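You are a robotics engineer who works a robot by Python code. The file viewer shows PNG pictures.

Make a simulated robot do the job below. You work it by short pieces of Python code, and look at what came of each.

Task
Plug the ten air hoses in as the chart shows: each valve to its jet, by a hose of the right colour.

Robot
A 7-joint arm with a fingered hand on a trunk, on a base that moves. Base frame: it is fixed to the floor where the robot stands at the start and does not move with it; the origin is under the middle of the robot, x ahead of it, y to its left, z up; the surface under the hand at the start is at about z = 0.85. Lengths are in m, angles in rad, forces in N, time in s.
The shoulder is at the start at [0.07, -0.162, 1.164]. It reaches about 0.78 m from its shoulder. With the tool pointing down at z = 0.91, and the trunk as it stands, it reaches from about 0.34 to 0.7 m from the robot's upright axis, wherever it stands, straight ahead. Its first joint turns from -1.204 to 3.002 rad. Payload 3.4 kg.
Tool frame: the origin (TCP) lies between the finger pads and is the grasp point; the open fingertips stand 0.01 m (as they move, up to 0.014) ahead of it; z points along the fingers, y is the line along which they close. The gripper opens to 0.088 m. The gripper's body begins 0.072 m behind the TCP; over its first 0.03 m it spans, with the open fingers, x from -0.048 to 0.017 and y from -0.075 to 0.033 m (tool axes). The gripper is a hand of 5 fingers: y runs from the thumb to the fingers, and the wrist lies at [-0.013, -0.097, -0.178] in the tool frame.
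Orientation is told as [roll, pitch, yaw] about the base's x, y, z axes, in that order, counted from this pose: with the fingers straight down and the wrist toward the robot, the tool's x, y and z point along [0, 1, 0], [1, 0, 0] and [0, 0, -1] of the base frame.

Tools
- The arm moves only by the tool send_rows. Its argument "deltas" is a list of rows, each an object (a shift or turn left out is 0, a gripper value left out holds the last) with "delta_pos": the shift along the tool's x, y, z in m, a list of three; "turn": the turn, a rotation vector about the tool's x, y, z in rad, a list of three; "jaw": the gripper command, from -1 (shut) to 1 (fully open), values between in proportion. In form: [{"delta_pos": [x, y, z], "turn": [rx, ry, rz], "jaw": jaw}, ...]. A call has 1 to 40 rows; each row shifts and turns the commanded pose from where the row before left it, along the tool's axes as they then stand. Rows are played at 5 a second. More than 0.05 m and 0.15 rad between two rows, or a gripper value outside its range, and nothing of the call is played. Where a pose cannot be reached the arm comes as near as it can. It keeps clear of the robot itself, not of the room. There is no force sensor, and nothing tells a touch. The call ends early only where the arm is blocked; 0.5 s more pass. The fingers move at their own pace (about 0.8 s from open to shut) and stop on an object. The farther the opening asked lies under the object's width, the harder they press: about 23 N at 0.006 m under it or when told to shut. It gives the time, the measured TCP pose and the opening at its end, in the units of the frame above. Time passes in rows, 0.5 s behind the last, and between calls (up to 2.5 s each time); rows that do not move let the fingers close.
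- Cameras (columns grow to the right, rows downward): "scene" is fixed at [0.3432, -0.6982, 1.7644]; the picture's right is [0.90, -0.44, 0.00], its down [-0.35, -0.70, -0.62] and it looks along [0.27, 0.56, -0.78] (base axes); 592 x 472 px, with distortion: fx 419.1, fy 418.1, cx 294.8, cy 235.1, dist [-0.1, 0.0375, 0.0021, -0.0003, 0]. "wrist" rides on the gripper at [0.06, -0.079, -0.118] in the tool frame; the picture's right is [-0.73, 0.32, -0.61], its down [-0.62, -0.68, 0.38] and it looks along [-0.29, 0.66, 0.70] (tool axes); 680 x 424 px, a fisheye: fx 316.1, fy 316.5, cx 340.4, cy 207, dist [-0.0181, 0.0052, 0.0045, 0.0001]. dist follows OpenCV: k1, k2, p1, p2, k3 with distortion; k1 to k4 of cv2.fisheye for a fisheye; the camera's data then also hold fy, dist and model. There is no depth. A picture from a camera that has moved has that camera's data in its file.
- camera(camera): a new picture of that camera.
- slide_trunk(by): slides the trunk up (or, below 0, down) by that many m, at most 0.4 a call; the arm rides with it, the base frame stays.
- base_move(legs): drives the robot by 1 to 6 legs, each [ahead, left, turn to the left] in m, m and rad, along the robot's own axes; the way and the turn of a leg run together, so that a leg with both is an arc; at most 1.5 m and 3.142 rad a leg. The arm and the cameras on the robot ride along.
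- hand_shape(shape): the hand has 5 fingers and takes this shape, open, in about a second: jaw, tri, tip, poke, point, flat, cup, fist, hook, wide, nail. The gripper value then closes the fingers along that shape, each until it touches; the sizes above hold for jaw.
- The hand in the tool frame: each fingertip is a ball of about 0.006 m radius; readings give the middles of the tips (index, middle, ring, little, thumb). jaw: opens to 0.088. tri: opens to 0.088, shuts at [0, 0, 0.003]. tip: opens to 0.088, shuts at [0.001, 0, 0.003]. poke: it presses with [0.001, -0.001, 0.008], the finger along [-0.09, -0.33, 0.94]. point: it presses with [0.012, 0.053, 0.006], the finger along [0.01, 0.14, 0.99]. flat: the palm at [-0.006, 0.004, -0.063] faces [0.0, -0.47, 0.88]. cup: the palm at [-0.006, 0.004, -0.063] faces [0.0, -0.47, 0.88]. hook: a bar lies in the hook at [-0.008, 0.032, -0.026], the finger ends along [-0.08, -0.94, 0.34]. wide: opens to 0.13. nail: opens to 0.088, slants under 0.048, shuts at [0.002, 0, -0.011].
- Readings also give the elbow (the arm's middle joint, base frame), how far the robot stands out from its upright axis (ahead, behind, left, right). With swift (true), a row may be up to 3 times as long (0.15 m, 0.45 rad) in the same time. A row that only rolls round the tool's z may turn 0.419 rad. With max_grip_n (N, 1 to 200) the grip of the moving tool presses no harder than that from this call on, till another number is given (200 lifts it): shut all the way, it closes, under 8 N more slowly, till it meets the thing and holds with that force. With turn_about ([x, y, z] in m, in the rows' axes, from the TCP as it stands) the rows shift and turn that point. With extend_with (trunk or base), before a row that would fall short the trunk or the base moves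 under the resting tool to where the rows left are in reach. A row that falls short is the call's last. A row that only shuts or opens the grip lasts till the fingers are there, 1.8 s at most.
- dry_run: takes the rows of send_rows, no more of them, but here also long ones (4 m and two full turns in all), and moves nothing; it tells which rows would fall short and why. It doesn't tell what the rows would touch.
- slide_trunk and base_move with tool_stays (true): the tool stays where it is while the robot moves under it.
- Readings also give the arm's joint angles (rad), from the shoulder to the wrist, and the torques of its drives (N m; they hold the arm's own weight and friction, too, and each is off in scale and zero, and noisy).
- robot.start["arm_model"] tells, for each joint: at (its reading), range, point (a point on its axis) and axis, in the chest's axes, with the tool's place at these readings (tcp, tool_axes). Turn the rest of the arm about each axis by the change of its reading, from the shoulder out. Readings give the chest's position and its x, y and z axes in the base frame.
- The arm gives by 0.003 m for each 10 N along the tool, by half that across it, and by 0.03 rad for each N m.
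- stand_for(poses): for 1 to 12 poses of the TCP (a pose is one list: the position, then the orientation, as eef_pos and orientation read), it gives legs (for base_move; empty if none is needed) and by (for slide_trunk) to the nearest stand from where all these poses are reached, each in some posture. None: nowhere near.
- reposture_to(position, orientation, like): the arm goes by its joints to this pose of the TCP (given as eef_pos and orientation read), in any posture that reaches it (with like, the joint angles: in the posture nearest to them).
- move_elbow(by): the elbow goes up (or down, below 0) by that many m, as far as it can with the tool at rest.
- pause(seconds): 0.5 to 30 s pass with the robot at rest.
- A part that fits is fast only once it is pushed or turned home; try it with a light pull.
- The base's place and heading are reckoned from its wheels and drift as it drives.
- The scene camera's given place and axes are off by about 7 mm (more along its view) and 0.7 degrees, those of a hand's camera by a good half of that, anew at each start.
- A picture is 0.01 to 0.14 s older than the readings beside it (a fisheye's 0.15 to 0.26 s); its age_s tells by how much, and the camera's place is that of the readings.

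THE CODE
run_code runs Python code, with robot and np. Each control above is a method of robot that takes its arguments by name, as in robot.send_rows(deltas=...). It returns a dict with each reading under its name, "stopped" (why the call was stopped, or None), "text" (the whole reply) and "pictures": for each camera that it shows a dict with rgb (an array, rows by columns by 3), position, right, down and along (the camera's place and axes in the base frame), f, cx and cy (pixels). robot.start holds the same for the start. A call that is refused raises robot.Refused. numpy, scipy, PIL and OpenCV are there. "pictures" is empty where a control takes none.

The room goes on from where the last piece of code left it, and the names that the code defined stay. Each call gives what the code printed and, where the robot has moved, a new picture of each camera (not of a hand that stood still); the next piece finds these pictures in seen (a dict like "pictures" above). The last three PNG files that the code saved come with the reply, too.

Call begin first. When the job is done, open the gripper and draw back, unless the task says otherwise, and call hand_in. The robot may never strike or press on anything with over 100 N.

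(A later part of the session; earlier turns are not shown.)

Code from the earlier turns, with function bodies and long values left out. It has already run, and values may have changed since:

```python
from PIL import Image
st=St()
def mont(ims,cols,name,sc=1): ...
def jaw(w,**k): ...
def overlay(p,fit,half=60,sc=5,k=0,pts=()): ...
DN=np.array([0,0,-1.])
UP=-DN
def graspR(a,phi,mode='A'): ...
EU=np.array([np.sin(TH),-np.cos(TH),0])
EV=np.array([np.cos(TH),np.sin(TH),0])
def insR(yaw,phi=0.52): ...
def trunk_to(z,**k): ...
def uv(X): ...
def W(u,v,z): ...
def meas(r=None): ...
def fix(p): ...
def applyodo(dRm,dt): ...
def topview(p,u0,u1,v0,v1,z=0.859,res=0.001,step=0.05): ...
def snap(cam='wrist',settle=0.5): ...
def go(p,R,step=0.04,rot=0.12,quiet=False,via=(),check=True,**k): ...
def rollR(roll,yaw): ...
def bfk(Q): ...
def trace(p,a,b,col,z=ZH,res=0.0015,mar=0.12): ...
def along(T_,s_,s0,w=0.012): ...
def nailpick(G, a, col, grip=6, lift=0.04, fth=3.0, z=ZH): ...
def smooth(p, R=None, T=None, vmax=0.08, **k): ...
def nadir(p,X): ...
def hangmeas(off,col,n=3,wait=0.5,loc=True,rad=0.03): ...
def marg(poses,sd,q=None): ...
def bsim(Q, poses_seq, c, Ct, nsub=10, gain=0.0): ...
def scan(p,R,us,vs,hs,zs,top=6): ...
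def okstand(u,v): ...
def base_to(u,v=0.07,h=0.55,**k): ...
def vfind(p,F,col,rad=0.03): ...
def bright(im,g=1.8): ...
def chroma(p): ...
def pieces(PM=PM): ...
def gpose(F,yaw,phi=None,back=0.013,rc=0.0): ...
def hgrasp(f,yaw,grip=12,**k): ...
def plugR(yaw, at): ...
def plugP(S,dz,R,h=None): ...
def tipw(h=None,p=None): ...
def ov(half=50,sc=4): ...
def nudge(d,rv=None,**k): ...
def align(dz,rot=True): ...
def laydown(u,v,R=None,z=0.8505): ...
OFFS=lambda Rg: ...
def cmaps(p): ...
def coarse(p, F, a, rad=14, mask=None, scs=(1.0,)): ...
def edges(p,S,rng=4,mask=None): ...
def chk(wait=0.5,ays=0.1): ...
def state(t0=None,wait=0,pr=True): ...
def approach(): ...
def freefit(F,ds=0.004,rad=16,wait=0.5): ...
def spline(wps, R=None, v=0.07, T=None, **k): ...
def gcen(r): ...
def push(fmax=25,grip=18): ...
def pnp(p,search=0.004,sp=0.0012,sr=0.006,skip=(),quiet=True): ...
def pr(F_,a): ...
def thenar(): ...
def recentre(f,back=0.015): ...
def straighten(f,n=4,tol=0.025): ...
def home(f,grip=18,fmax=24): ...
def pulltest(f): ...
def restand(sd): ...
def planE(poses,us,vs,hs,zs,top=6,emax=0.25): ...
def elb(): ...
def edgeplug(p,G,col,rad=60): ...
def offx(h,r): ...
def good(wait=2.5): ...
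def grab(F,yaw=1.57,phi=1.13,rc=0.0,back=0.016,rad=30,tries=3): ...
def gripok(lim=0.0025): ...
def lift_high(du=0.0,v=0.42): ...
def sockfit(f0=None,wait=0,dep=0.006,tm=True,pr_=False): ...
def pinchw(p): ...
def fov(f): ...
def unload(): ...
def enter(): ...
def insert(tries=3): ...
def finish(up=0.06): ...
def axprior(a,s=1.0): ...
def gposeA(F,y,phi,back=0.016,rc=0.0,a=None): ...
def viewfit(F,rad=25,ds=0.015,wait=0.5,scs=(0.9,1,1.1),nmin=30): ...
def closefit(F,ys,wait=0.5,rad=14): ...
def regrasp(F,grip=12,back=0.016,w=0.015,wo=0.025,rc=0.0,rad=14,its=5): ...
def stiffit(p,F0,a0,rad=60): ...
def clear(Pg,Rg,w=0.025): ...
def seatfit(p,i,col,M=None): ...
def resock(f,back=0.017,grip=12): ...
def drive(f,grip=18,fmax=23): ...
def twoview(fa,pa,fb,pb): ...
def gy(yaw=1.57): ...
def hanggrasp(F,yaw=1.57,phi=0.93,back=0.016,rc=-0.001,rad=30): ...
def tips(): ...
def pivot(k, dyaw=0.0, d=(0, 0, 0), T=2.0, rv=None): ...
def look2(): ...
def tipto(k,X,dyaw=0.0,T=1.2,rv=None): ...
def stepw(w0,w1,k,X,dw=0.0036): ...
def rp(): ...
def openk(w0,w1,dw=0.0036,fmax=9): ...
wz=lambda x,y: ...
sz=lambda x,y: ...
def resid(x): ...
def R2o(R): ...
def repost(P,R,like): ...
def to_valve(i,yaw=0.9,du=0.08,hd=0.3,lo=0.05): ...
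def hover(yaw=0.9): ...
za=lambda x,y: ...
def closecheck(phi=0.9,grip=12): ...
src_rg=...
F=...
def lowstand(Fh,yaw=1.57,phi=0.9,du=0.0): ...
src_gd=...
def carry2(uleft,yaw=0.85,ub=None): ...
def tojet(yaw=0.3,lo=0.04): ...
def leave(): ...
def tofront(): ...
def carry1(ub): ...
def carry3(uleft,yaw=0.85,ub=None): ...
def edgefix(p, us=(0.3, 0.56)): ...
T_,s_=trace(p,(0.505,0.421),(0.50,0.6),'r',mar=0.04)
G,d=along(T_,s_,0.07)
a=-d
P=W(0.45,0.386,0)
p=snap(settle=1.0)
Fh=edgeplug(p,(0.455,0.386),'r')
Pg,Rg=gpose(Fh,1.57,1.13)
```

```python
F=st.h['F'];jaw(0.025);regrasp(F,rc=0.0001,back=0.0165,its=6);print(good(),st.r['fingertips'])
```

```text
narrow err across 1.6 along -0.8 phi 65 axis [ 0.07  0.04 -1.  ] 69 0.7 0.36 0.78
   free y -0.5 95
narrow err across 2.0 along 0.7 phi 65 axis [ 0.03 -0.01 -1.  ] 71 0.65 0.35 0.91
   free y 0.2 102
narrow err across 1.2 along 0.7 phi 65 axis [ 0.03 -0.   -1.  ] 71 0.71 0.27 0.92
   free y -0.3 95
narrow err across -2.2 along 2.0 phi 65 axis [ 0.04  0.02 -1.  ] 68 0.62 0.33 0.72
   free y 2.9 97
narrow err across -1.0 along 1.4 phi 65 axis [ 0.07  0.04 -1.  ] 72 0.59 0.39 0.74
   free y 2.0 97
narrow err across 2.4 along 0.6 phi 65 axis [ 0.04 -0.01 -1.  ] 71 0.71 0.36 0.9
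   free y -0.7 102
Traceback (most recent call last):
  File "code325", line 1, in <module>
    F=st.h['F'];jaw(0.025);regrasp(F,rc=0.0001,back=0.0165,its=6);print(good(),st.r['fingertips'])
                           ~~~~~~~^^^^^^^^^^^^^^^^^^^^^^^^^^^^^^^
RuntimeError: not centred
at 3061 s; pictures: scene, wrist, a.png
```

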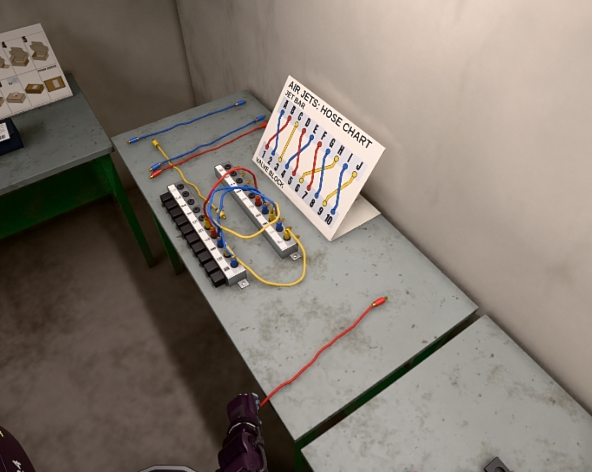

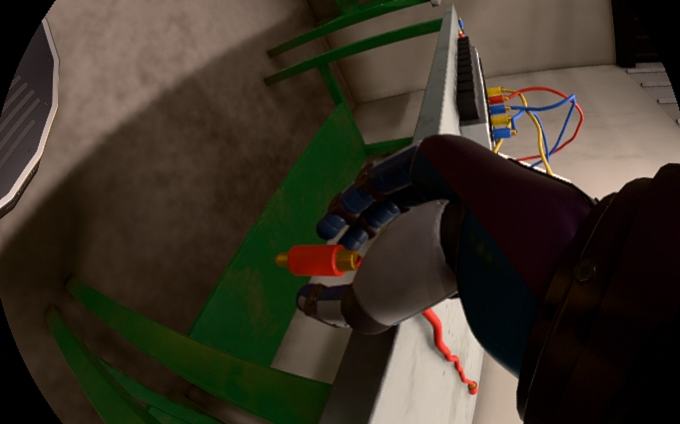

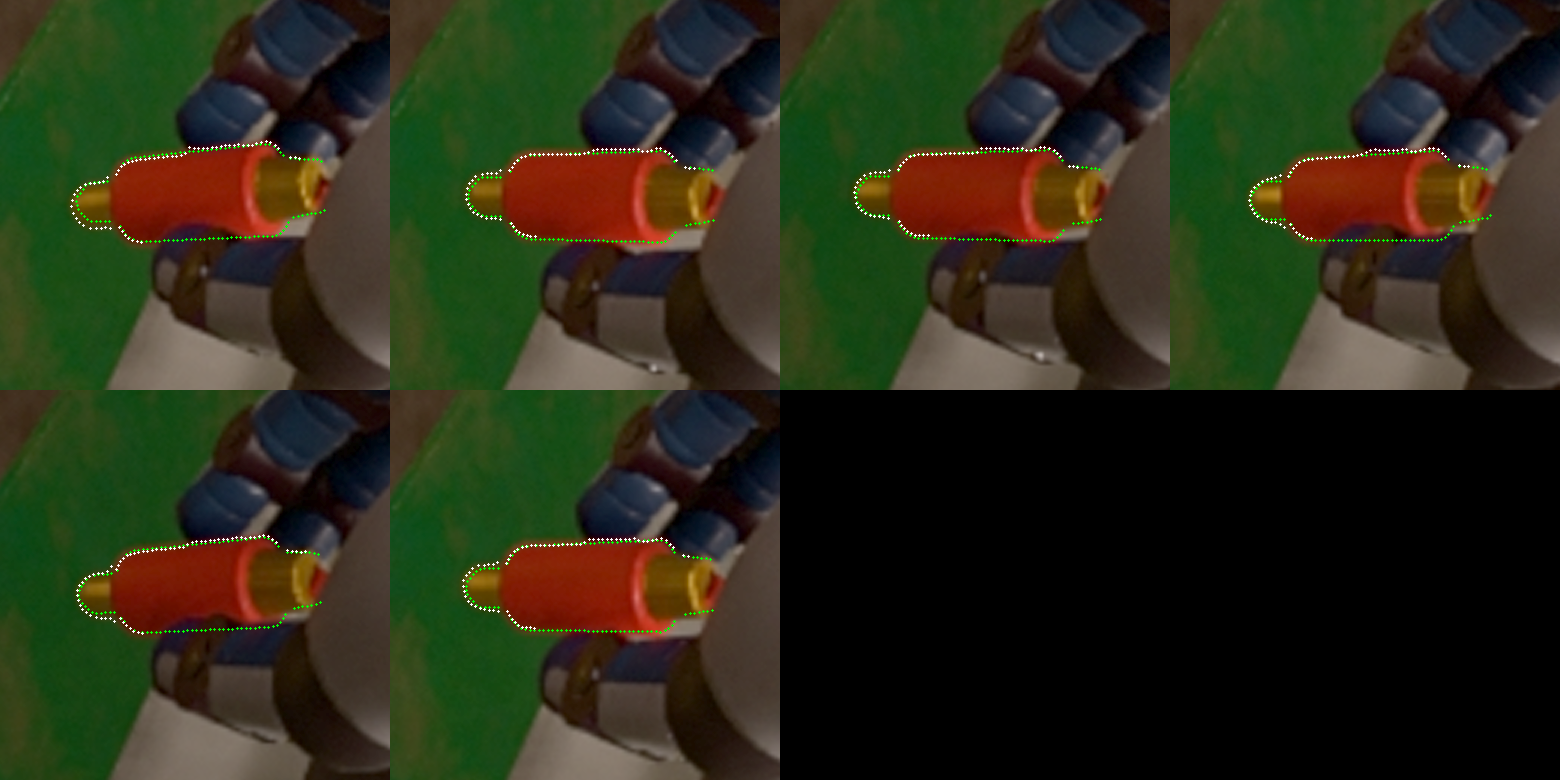

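```python
src_rg=src_rg.replace("abs(en)<st.tol and abs(ea)<0.002","abs(en)<st.tol+0.00025*it and abs(ea)<0.002+0.0002*it")
exec(src_rg)
regrasp(st.h['F'],rc=0.0003,back=0.0165,its=6);print(good(),st.r['fingertips'])
```

```text
narrow err across -0.8 along 0.9 phi 65 axis [ 0.07  0.06 -1.  ] 71 0.68 0.37 0.53
   free y 3.6 98
narrow err across 3.4 along 2.1 phi 65 axis [ 0.06  0.02 -1.  ] 81 0.68 0.35 0.94
   free y 0.7 106
narrow err across -1.1 along 0.9 phi 65 axis [ 0.08  0.06 -1.  ] 71 0.56 0.36 0.74
   free y 3.1 101
narrow err across 2.9 along -0.7 phi 65 axis [ 0.12  0.09 -0.99] 84 0.73 0.39 0.78
   free y 0.5 104
narrow err across 1.4 along 3.0 phi 65 axis [ 0.03 -0.01 -1.  ] 73 0.64 0.26 0.96
   free y -0.2 95
narrow err across -2.8 along -0.9 phi 65 axis [ 0.05  0.07 -1.  ] 62 0.79 0.4 0.57
   free y 2.5 87
Traceback (most recent call last):
  File "code326", line 3, in <module>
    regrasp(st.h['F'],rc=0.0003,back=0.0165,its=6);print(good(),st.r['fingertips'])
    ~~~~~~~^^^^^^^^^^^^^^^^^^^^^^^^^^^^^^^^^^^^^^^
RuntimeError: not centred
at 3094 s; pictures: scene, wrist, a.png
```

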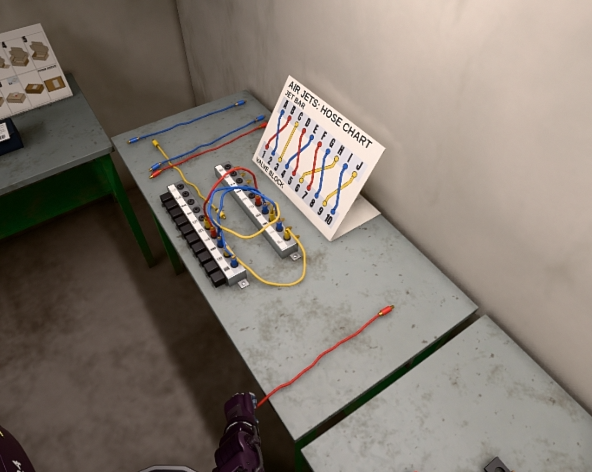

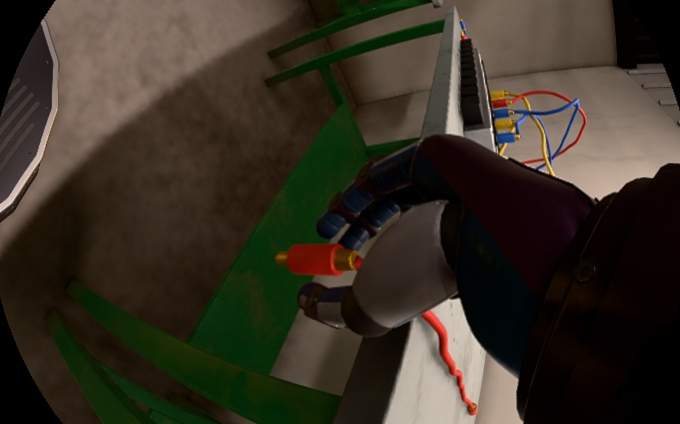

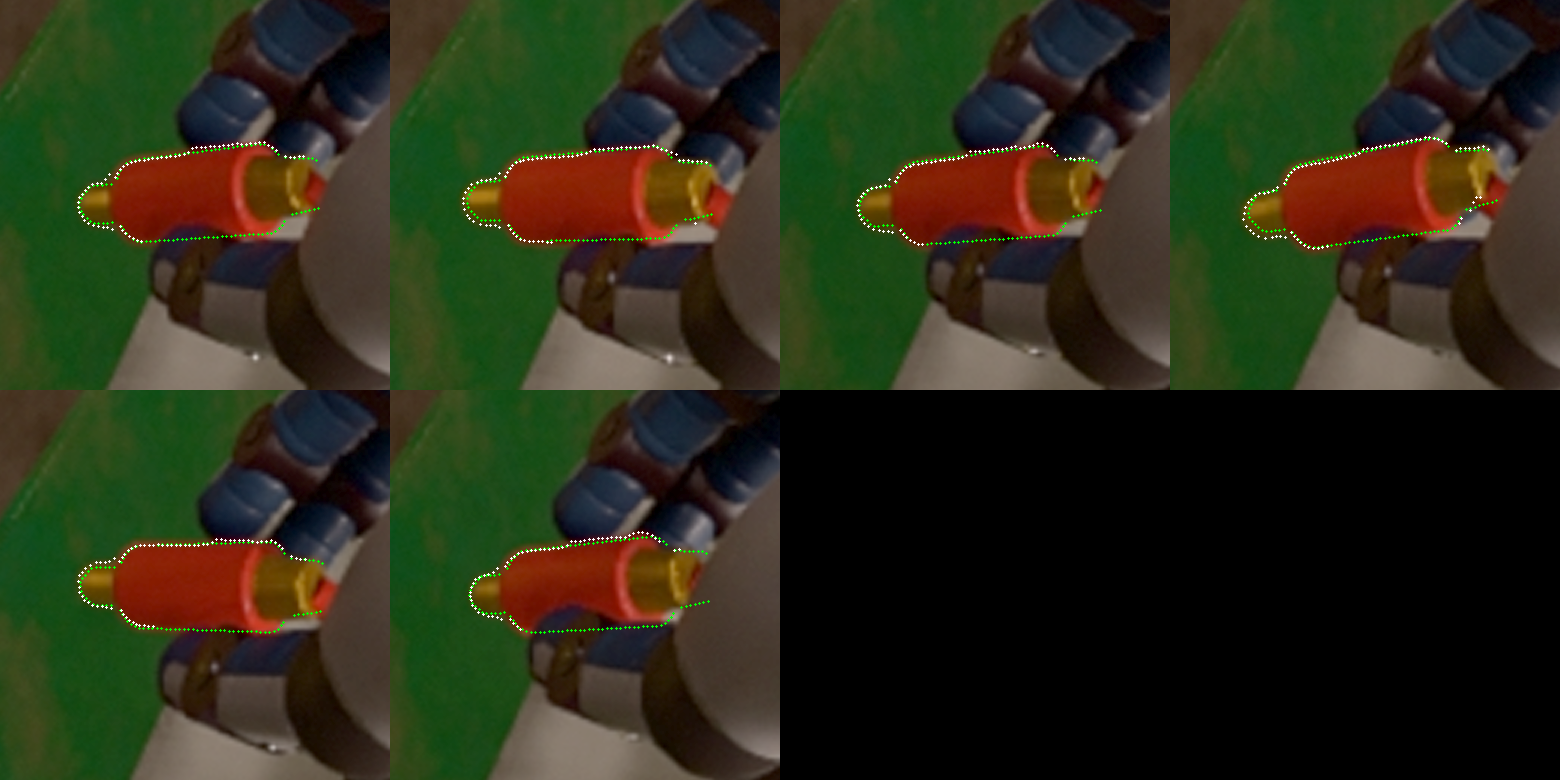

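```python
jaw(0.015);closecheck(1.15);print(uv(st.p))
```

```text
inhand tip [12.6 -2.9 28.7] ay -0.148 phi 70.0 back 17.5 off [ 2.3  0.  -0.8] n 77 rms 0.57 w 0.014
inhand tip [11.  -2.8 29.6] ay -0.162 phi 73.2 back 18.5 off [ 2.5  0.  -0.8] n 78 rms 0.53 w 0.0135
inhand tip [10.6 -3.7 29.8] ay -0.174 phi 73.5 back 17.9 off [ 2.4  0.  -0.7] n 76 rms 0.65 w 0.0107
POOR off 2.6 2.5 dy 4.3 w 0.0107
[[0.0074, 0.0122, 0.0029], [-0.0066, 0.0079, 0.0019], [-0.0007, -0.0089, 0.0016]]
[0.4599 0.3093 0.8186]
at 3100 s; pictures: scene, wrist, a.png
```

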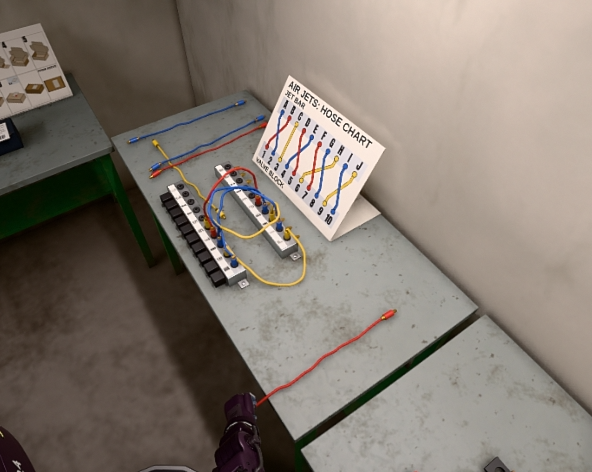

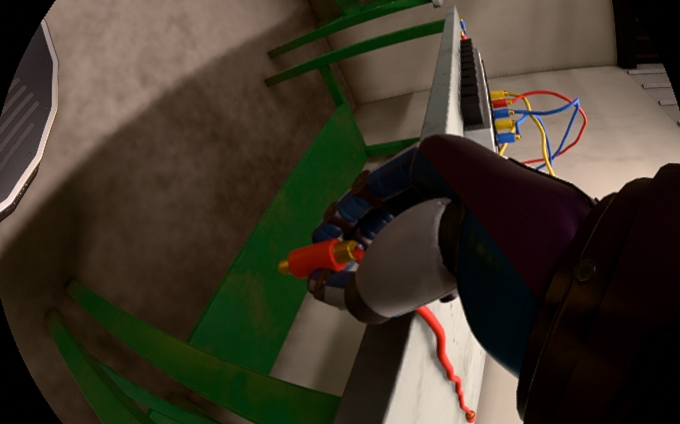

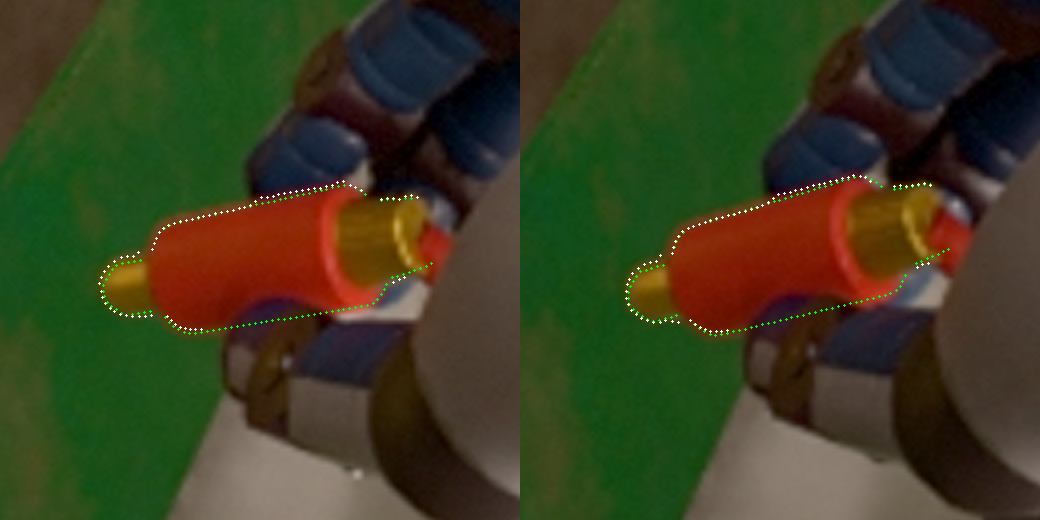

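```python
def settle_to(P,tol=0.0004,n=5):
    for k in range(n):
        e=P-meas()[0]
        if np.linalg.norm(e)<tol: break
        nudge(e*(1.0 if k==0 else 0.8))
    return np.round(uv(P-meas()[0])*1000,1)
def retry(dn,da=0.0,dy=0.0):
    h=st.h;p0,R0=meas();ph=h['phi'];r=R0@np.array([np.sin(ph),0,-np.cos(ph)]);a=R0@np.array([np.cos(ph),0,np.sin(ph)])
    jaw(0.023);print('left',settle_to(p0+r*dn+a*da+R0[:,1]*dy));st.r=robot.pause(seconds=0.5)
    jaw(0.015);return closecheck(ph-0.05)
retry(0.0022,0.001)
```

```text
left [ 0.5  1.1 -1.6]
inhand tip [10.9 -1.4 30.2] ay -0.151 phi 71.8 back 18.9 off [ 1.4  0.  -0.4] n 77 rms 0.46 w 0.0159
inhand tip [ 9.9 -1.4 31.7] ay -0.128 phi 73.8 back 18.7 off [ 1.   0.1 -0.3] n 72 rms 0.54 w 0.0109
inhand tip [11.5 -0.4 31.9] ay -0.095 phi 71.7 back 19.3 off [ 1.3  0.1 -0.4] n 74 rms 0.6 w 0.0105
POOR off 1.0 1.3 dy 3.1 w 0.0105
[[0.0084, 0.0137, 0.0028], [-0.0071, 0.0106, 0.0031], [0.0, -0.0091, 0.0019]]
at 3111 s; pictures: scene, wrist, a.png
```

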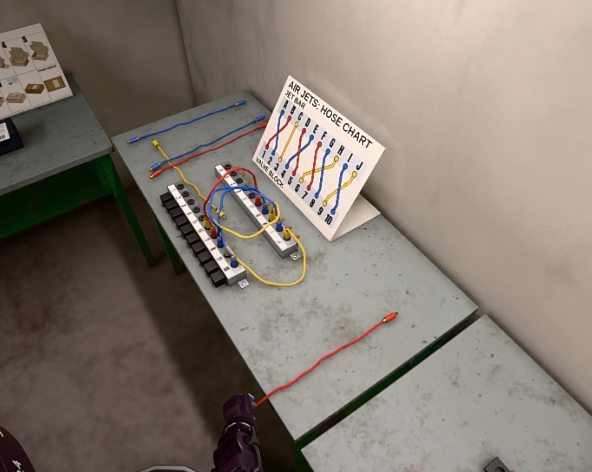

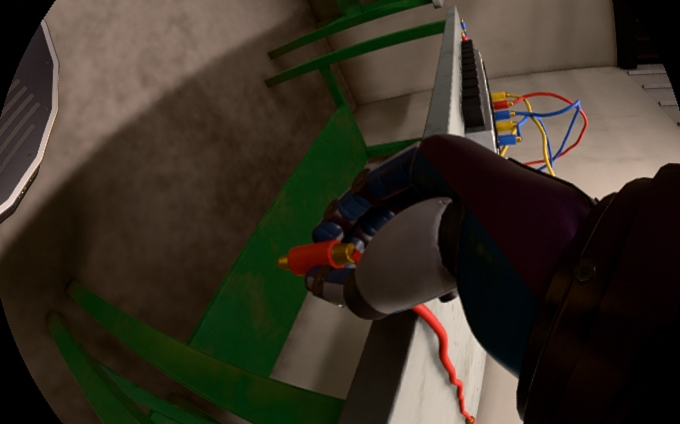

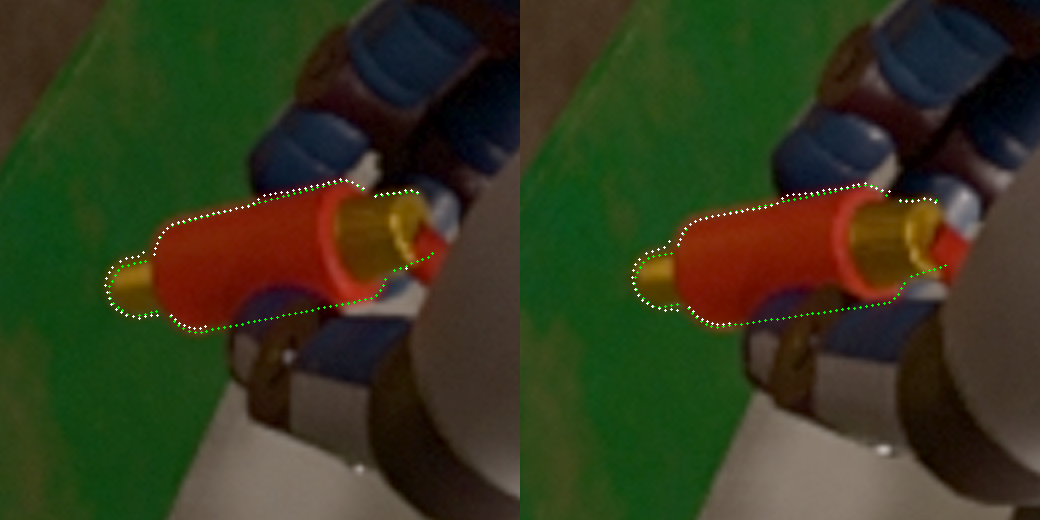

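```python
def retry(dn,da=0.0,dy=0.0):
    h=st.h;R0=st.R;ph=h['phi'];r=R0@np.array([np.sin(ph),0,-np.cos(ph)]);a=R0@np.array([np.cos(ph),0,np.sin(ph)]);p0=meas()[0]
    jaw(0.023);smooth(st.p+r*dn+a*da+R0[:,1]*dy,T=1.0);st.r=robot.pause(seconds=0.5);d=meas()[0]-p0;print('moved',round(d@r*1000,1),round(d@a*1000,1))
    jaw(0.015);return closecheck(ph-0.05)
retry(0.0016,0.0025);print(uv(st.p))
```

```text
moved 0.7 3.3
inhand tip [13.  -4.2 29.1] ay -0.184 phi 66.7 back 17.9 off [ 1.4 -0.  -0.6] n 78 rms 0.65 w 0.0133
inhand tip [ 9.6 -5.1 30.5] ay -0.216 phi 75.7 back 17.7 off [ 2.5 -0.  -0.7] n 77 rms 0.51 w 0.009
inhand tip [11.  -4.6 30.6] ay -0.19 phi 74.8 back 17.6 off [ 2.2  0.  -0.6] n 74 rms 0.57 w 0.0085
POOR off 2.6 2.3 dy 5.7 w 0.0085
[[0.0083, 0.0128, 0.0041], [-0.0065, 0.0071, 0.0021], [0.0013, -0.0099, 0.0026]]
[0.4591 0.3054 0.8145]
at 3120 s; pictures: scene, wrist, a.png
```

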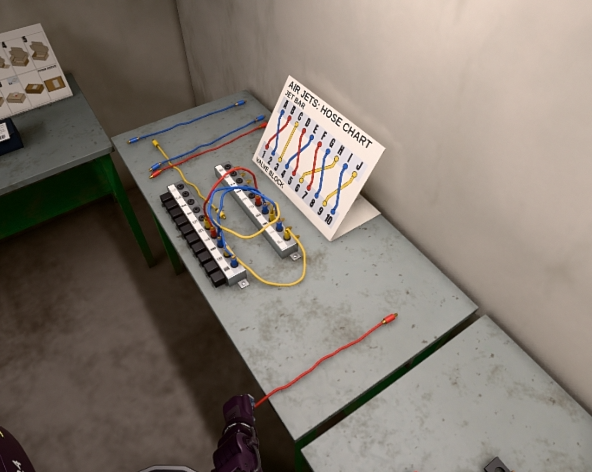

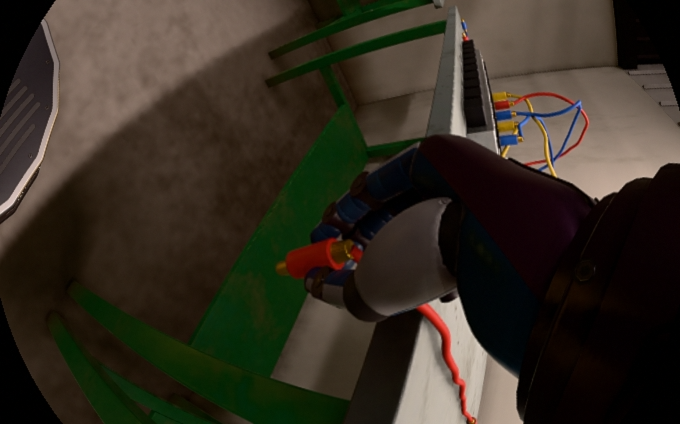

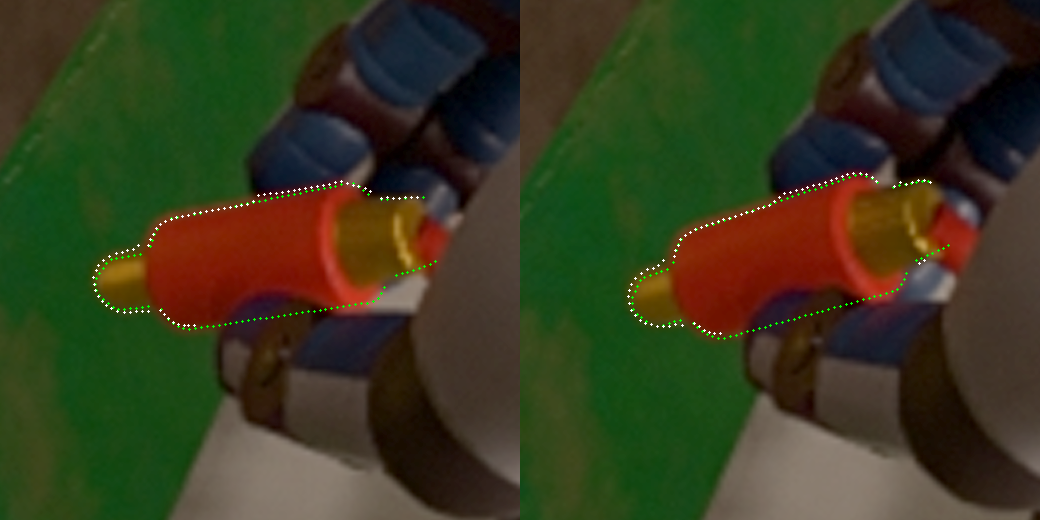

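```python
smooth(st.p+EV*0.005+UP*0.002,T=1.6)
src_rg=src_rg.replace("np.clip(dy*0.6,-0.005,0.005)","np.clip((dy*0.6 if abs(dy)>0.003 else 0.0),-0.005,0.005)");exec(src_rg);st.tol=0.0008
h=chk(0.5);F=h['F'];jaw(0.025);smooth(st.p-EV*0.004,T=1.0);st.r=robot.pause(seconds=1.0)
regrasp(F-EV*0.002,rc=0.0008,back=0.016,its=5);print(good(),st.r['fingertips'],uv(st.p))
```

```text
inhand tip [10.9 -3.4 30.6] ay -0.145 phi 74.7 back 17.7 off [ 2.3  0.  -0.6] n 73 rms 0.43 w 0.0099
narrow err across 2.7 along 4.7 phi 65 axis [ 0.05  0.   -1.  ] 81 0.94 0.29 1.0
   free y -0.4 108
narrow err across -1.6 along -0.2 phi 65 axis [ 0.05  0.04 -1.  ] 64 0.91 0.4 0.64
   free y 2.5 93
narrow err across 0.3 along -1.1 phi 65 axis [ 0.09  0.07 -0.99] 65 0.76 0.45 0.6
inhand tip [ 8.9 -1.4 28.7] ay -0.109 phi 72.5 back 15.6 off [-0.  0.  0.] n 66 rms 0.6 w 0.011
inhand tip [ 9.3 -1.5 28.5] ay -0.104 phi 72.9 back 16.1 off [ 0.4  0.  -0.1] n 66 rms 0.55 w 0.0111
POOR off -0.0 0.4 dy 2.4 w 0.0111
(np.False_, np.float64(0.0003855401148568658), np.float64(0.002400000000000001)) [[0.0083, 0.0119, 0.0033], [-0.0088, 0.0095, 0.0013], [-0.0208, -0.0033, -0.0547], [-0.031, -0.0054, -0.0589], [0.0014, -0.0099, 0.0009]] [0.4591 0.305  0.8126]
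at 3144 s; pictures: scene, wrist, a.png
```

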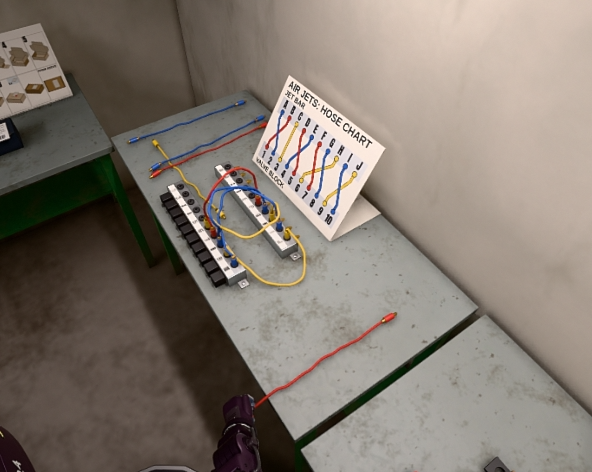

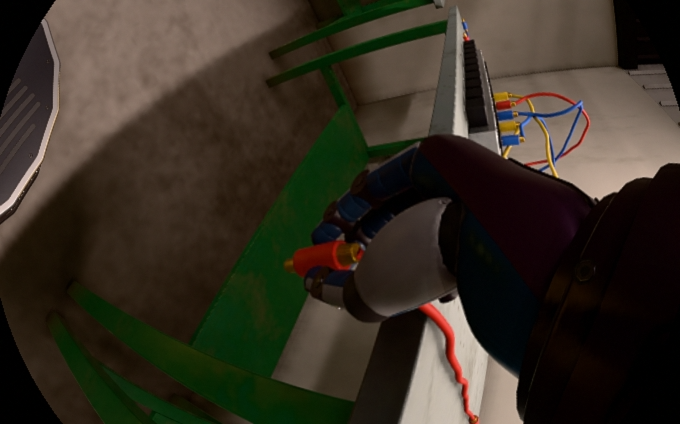

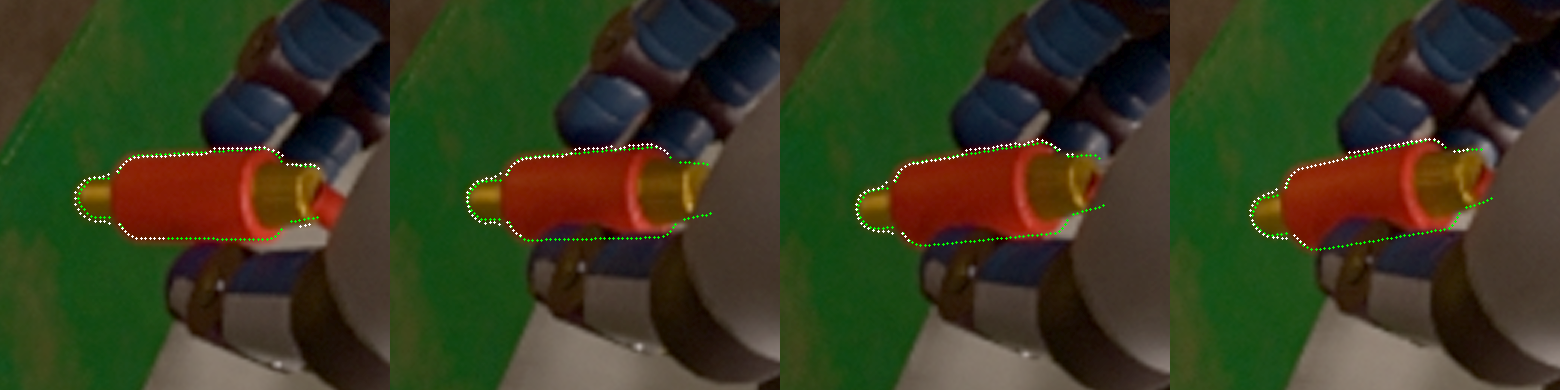

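```python
lift_high();print(st.r['joint angles'],st.r['fingertips']);print(good())
```

```text
inhand tip [ 6.7 -1.5 29.9] ay -0.097 phi 79.7 back 15.5 off [ 1.8  0.1 -0.3] n 64 rms 0.36 w 0.0079
base u,v,h [ 0.529 -0.128  0.248] stop None
inhand tip [ 7.1 -2.  29.2] ay -0.115 phi 79.1 back 15.4 off [ 2.4  0.1 -0.5] n 66 rms 0.59 w 0.0078
[1.593, 0.604, -1.531, 1.742, 1.552, -0.862, -0.197] [[0.0078, 0.0108, 0.0045], [-0.008, 0.008, 0.0019], [-0.0208, -0.0033, -0.0547], [-0.031, -0.0054, -0.0589], [-0.001, -0.0091, 0.0021]]
inhand tip [ 7.1 -2.  29.2] ay -0.115 phi 79.0 back 15.4 off [ 2.4  0.1 -0.5] n 66 rms 0.63 w 0.0078
POOR off 2.5 2.5 dy 2.8 w 0.0078
(np.False_, np.float64(0.002459449671939074), np.float64(0.0028000000000000004))
at 3160 s; pictures: scene, wrist
```

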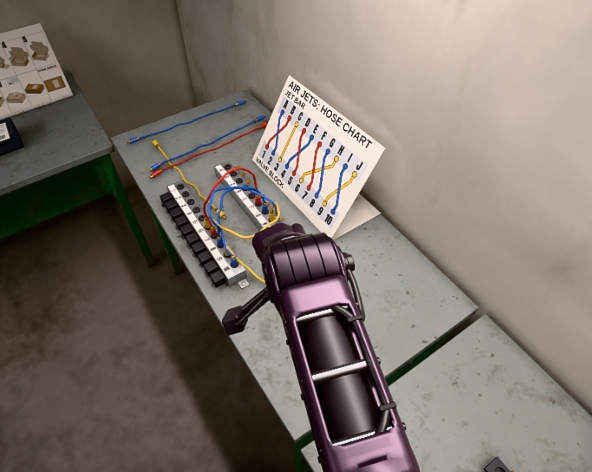

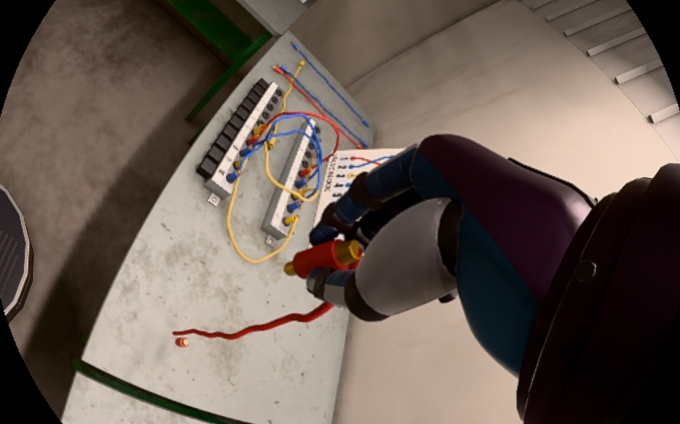

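```python
base_to(0.48,-0.04,0.3,tool_stays=True)
R=insR(1.57,1.2)
spline([W(0.44,0.55,1.28),W(0.43,0.64,1.25)],R,v=0.07);st.r=robot.pause(seconds=1.0)
trunk_to(1.37)
spline([W(0.43,0.61,1.10),W(0.43,0.50,0.99),W(0.43,0.38,0.92)],v=0.07)
R=plugR(1.57,st.h['at']);Pg=W(0.43,0.316,0.808)-R@st.h['Ft']
spline([Pg+UP*0.06-EV*0.003,Pg+UP*0.012],R,v=0.04);print(clear(Pg,R),uv(Pg));h=chk(0.5)
ps=snap('scene',0);Image.fromarray(topview(ps,0.25,0.6,0.25,0.8,z=0.855,res=0.001)).save('a.png');edgefix(st.hp,(0.28,0.38))
```

```text
base u,v,h [ 0.478 -0.034  0.297] stop None
[-5 13 44  6 14 62 66 31 37] [0.4315 0.3174 0.8258]
inhand tip [ 7.4 -2.6 29.1] ay -0.136 phi 79.1 back 15.3 off [ 2.5 -0.  -0.5] n 69 rms 0.74 w 0.0054
edge at 0.3758
at 3184 s; pictures: scene, wrist, a.png
```

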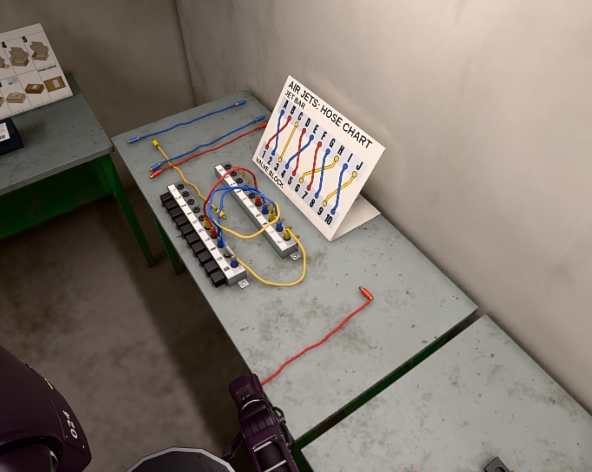

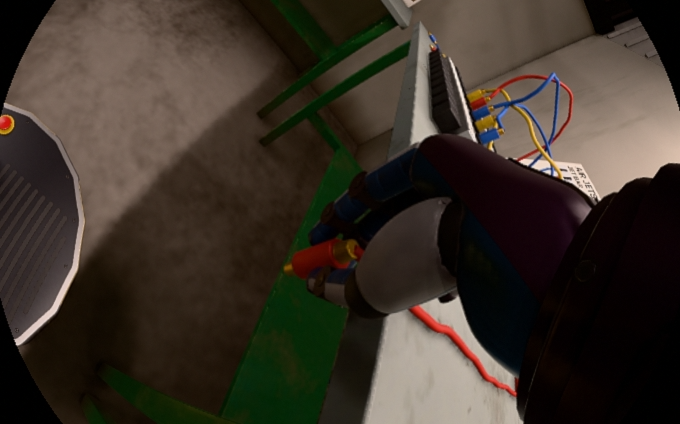

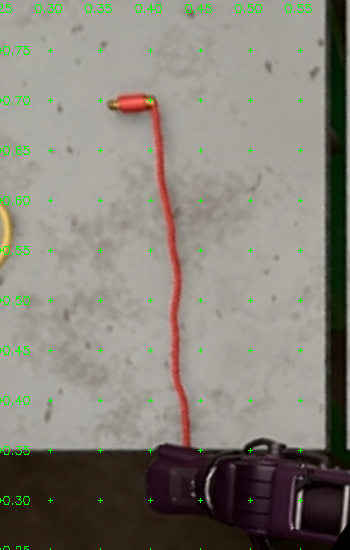

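```python
smooth(st.p+DN*0.008,T=1.0);F=st.h['F']+DN*0.008
jaw(0.03);smooth(st.p+UP*0.08-EV*0.03,insR(1.57,1.13),T=2)
st.r=robot.hand_shape(shape='jaw');st.r=robot.hand_shape(shape='tri');jaw(0.03);print(st.r['fingertips'])
base_to(0.47,-0.11,0.35,tool_stays=True)
st.tol=0.0007
print(grab(W(0.43,0.316,0.806),1.57,1.1,rc=0.0006,tries=1));print(st.r['fingertips'])
```

```text
[[0.0076, 0.0208, 0.0031], [-0.0072, 0.0217, 0.0029], [-0.0201, -0.006, -0.0476], [-0.0312, -0.0072, -0.0523], [0.0, -0.0219, 0.0018]]
base u,v,h [ 0.471 -0.107  0.351] stop None
view [0.4304 0.315  0.8127] axis [ 0. -0. -1.] n 89 0.23 bias 0.31 sc 0.93
view [0.4299 0.3175 0.8118] axis [ 0.01  0.   -1.  ] n 75 0.56 bias 0.27 sc 0.84
tri [0.4299 0.317  0.8116] [ 0.  0. -1.] clear 4
view [0.4301 0.3163 0.8129] axis [ 0.01 -0.   -1.  ] n 60 0.45 bias 0.45 sc 0.72
narrow err across -2.0 along 3.5 phi 63 axis [ 0.02  0.01 -1.  ] 71 0.54 0.25 0.74
   free y 0.5 85
narrow err across -0.7 along 2.6 phi 63 axis [ 0.07  0.04 -1.  ] 72 0.61 0.41 0.74
   free y 3.6 98
narrow err across 3.3 along 3.1 phi 63 axis [ 0.03 -0.02 -1.  ] 81 0.79 0.24 1.05
   free y -0.6 100
narrow err across -1.2 along -0.3 phi 63 axis [ 0.04  0.04 -1.  ] 66 0.71 0.41 0.69
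inhand tip [ 9.5  0.1 28.8] ay -0.065 phi 70.1 back 15.4 off [-0.   0.1  0. ] n 64 rms 0.59 w 0.0125
inhand tip [ 9.4  0.2 28.9] ay -0.063 phi 70.1 back 15.4 off [-0.   0.1  0. ] n 64 rms 0.54 w 0.0125
POOR off -0.0 -0.1 dy 0.2 w 0.0125
False
[[0.007, 0.0116, 0.0041], [-0.007, 0.0114, 0.0017], [-0.0211, -0.0045, -0.0537], [-0.0314, -0.005, -0.0589], [0.0002, -0.0098, 0.0028]]
at 3227 s; pictures: scene, wrist, b.png, a.png
```

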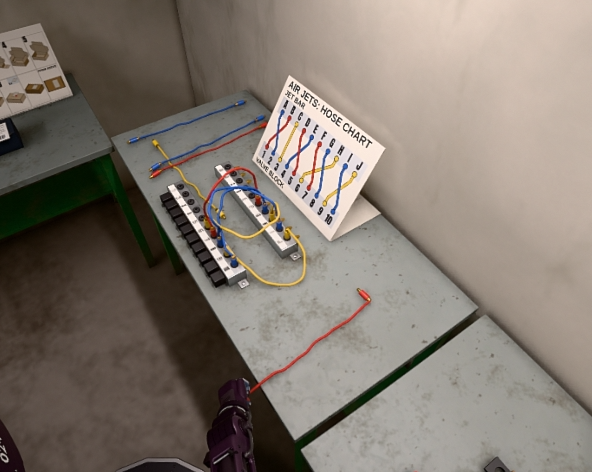

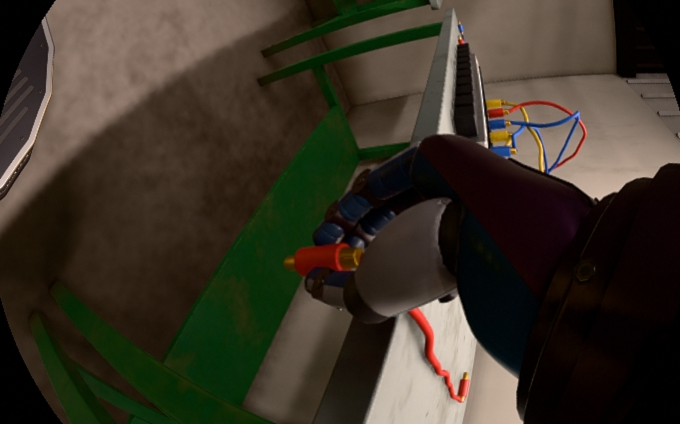

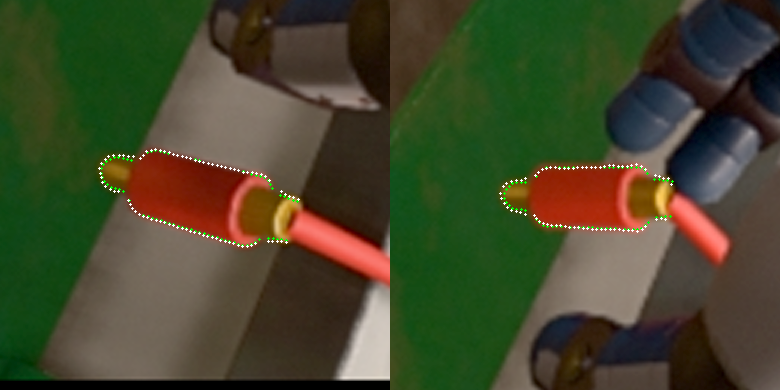

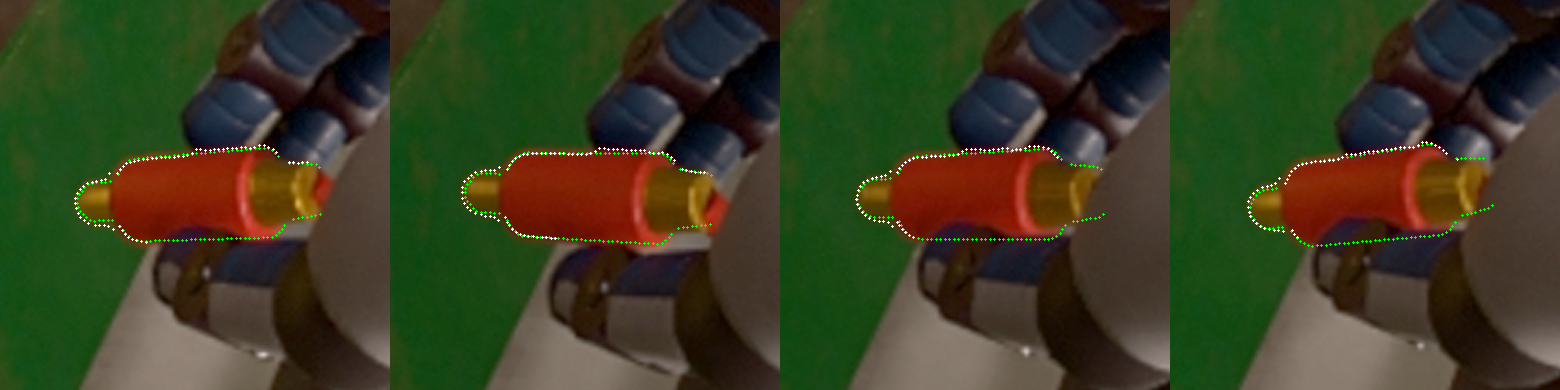

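```python
src_gd=src_gd.replace("<0.0112","<0.0135");exec(src_gd)
lift_high();print(good(),st.r['fingertips'])
```

```text
inhand tip [ 7.6  0.2 29. ] ay -0.067 phi 74.8 back 16.2 off [ 0. -0. -0.] n 65 rms 0.45 w 0.0118
base u,v,h [ 0.503 -0.122  0.25 ] stop None
inhand tip [ 8.1 -0.1 28.6] ay -0.077 phi 73.7 back 16.0 off [ 0.1  0.  -0. ] n 64 rms 0.36 w 0.0118
inhand tip [ 8.2 -0.1 28.6] ay -0.077 phi 73.7 back 16.0 off [ 0.1  0.  -0. ] n 64 rms 0.3 w 0.0118
GOOD off 0.1 0.1 dy 1.7 w 0.0118
(True, np.float64(8.110001422044608e-05), np.float64(0.0017000000000000001)) [[0.0084, 0.0114, 0.0021], [-0.0081, 0.0097, 0.0019], [-0.0211, -0.0045, -0.0537], [-0.0314, -0.005, -0.0589], [0.0002, -0.0084, 0.0011]]
at 3243 s; pictures: scene, wrist
```

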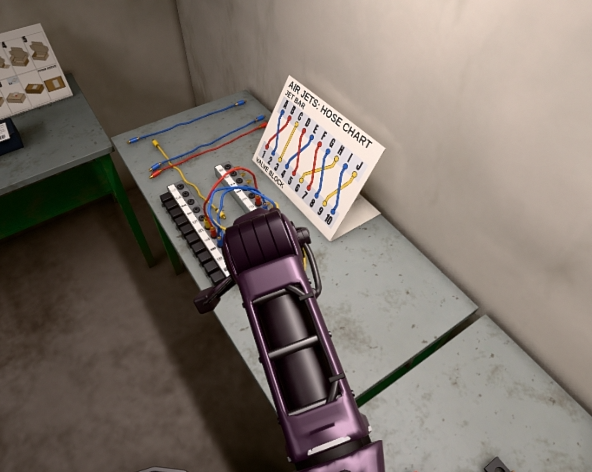

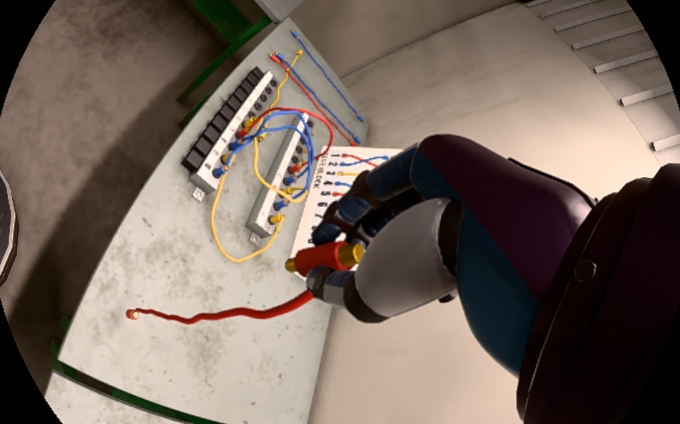

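```python
base_to(0.40,-0.20,0.25);gripok()
to_valve(4,yaw=0.8,lo=0.02);print(st.r['fingertips'])
```

```text
base u,v,h [ 0.396 -0.198  0.248] stop None
inhand tip [ 8.   0.2 28.8] ay -0.065 phi 74.5 back 16.2 off [ 0.3 -0.  -0.1] n 61 rms 0.48 w 0.0117
base u,v,h [ 0.4  -0.22  0.25] stop None
inhand tip [ 8.3  0.3 28.7] ay -0.063 phi 73.5 back 16.2 off [ 0.1 -0.  -0. ] n 59 rms 0.5 w 0.0117
inhand tip [ 8.3 -0.1 28.6] ay -0.075 phi 73.3 back 16.0 off [ 0. -0. -0.] n 64 rms 0.33 w 0.0117
base u,v,h [ 0.013 -0.217  0.305] stop None
inhand tip [ 7.8 -0.  28.9] ay -0.073 phi 74.5 back 16.2 off [ 0.1  0.  -0. ] n 66 rms 0.5 w 0.0117
inhand tip [ 8.1 -0.1 28.8] ay -0.077 phi 73.9 back 16.2 off [ 0.1  0.  -0. ] n 62 rms 0.22 w 0.0117
base u,v,h [ 0.013 -0.143  0.312] stop None
inhand tip [ 7.9  0.2 29.6] ay -0.064 phi 74.8 back 16.9 off [ 0.1 -0.  -0. ] n 65 rms 0.28 w 0.0117
inhand tip [ 8.9 -0.4 28.5] ay -0.087 phi 72.4 back 16.2 off [ 0.1  0.  -0. ] n 66 rms 0.41 w 0.0117
localize n 7 shift mm [-3.4787 -1.531 ] rot 0.0009 rms mm 0.16
tip [-9.2 -6.  50.5] a [-0.01 -0.05] tt [ 8.7 -0.3 28.7] phi 73 F [0. 0. 0.] z 80.5 w 0.0117 n 65 0.41
[[0.0084, 0.0114, 0.0021], [-0.0081, 0.0097, 0.0019], [-0.0211, -0.0045, -0.0537], [-0.0314, -0.005, -0.0589], [0.0002, -0.0084, 0.0011]]
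at 3274 s; pictures: scene, wrist
```

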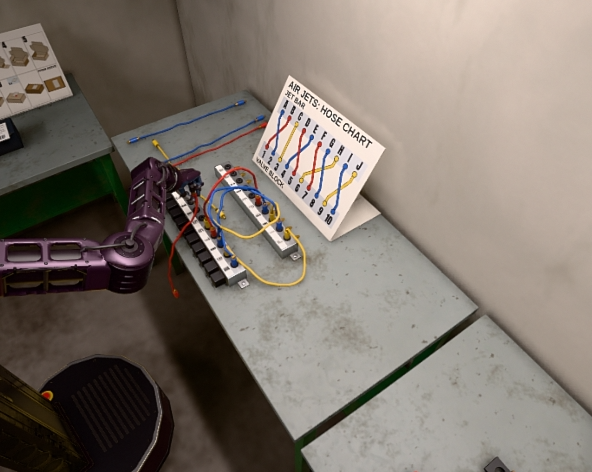

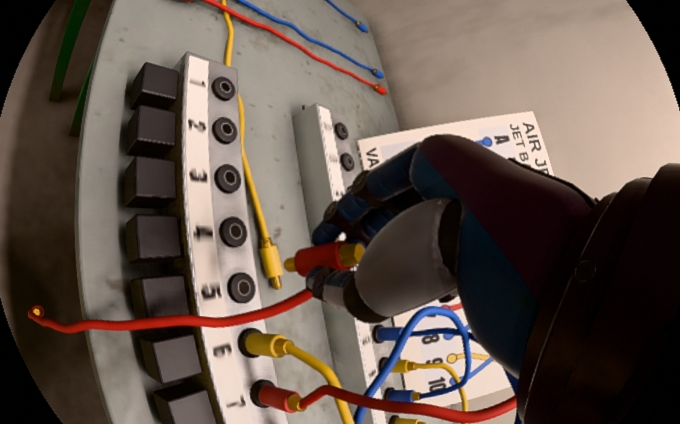

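```python
hover(0.8)
ok=insert();print(ok,np.array(st.r['fingertips'])[[0,1,4]].tolist())
```

```text
tip [ 0.  -3.1 19.1] a [ 0.01 -0.04] tt [ 9.1 -1.2 28.1] phi 71 F [0. 0. 0.] z 48.6 w 0.0117 n 60 0.44
[1.031, 0.45, -1.405, 1.435, 0.489, -0.881, 0.515] 0.0 [[0.0084, 0.0114, 0.0021], [-0.0081, 0.0097, 0.0019], [0.0002, -0.0084, 0.0011]]
tip [ 0.6 -1.5  6.3] a [-0.   -0.04] tt [ 9.8 -2.  27.8] phi 70 F [0. 0. 0.] z 35.9 w 0.0119 n 65 0.44
tip [-0.1 -0.2  2.8] a [ 0.01 -0.01] tt [ 9.8 -2.4 27.6] phi 70 F [0. 0. 0.] z 32.1 w 0.0119 n 61 0.48
in dep/dz/F -1.0/-1.8/0.1 2.9/1.5/0.9 3.4/2.0/1.3 4.5/3.0/2.7 6.4/5.0/4.1 tip [ 0.8  4.  -6.4]
home dep/F/zp/tilt/e 5.9/5/22.2/0.08/1.1 6.1/9/21.9/0.07/1.3 7.5/11/20.6/0.07/1.2 7.9/11/20.1/0.07/0.6 8.5/14/19.4/0.06/0.6 12.5/11/15.0/0.07/0.4 12.6/15/15.1/0.06/0.2 12.7/17/15.2/0.06/0.4
True [[0.0087, 0.0126, 0.0037], [-0.0072, 0.0113, 0.0037], [-0.0008, -0.0078, 0.0008]]
at 3297 s; pictures: scene, wrist, a.png
```

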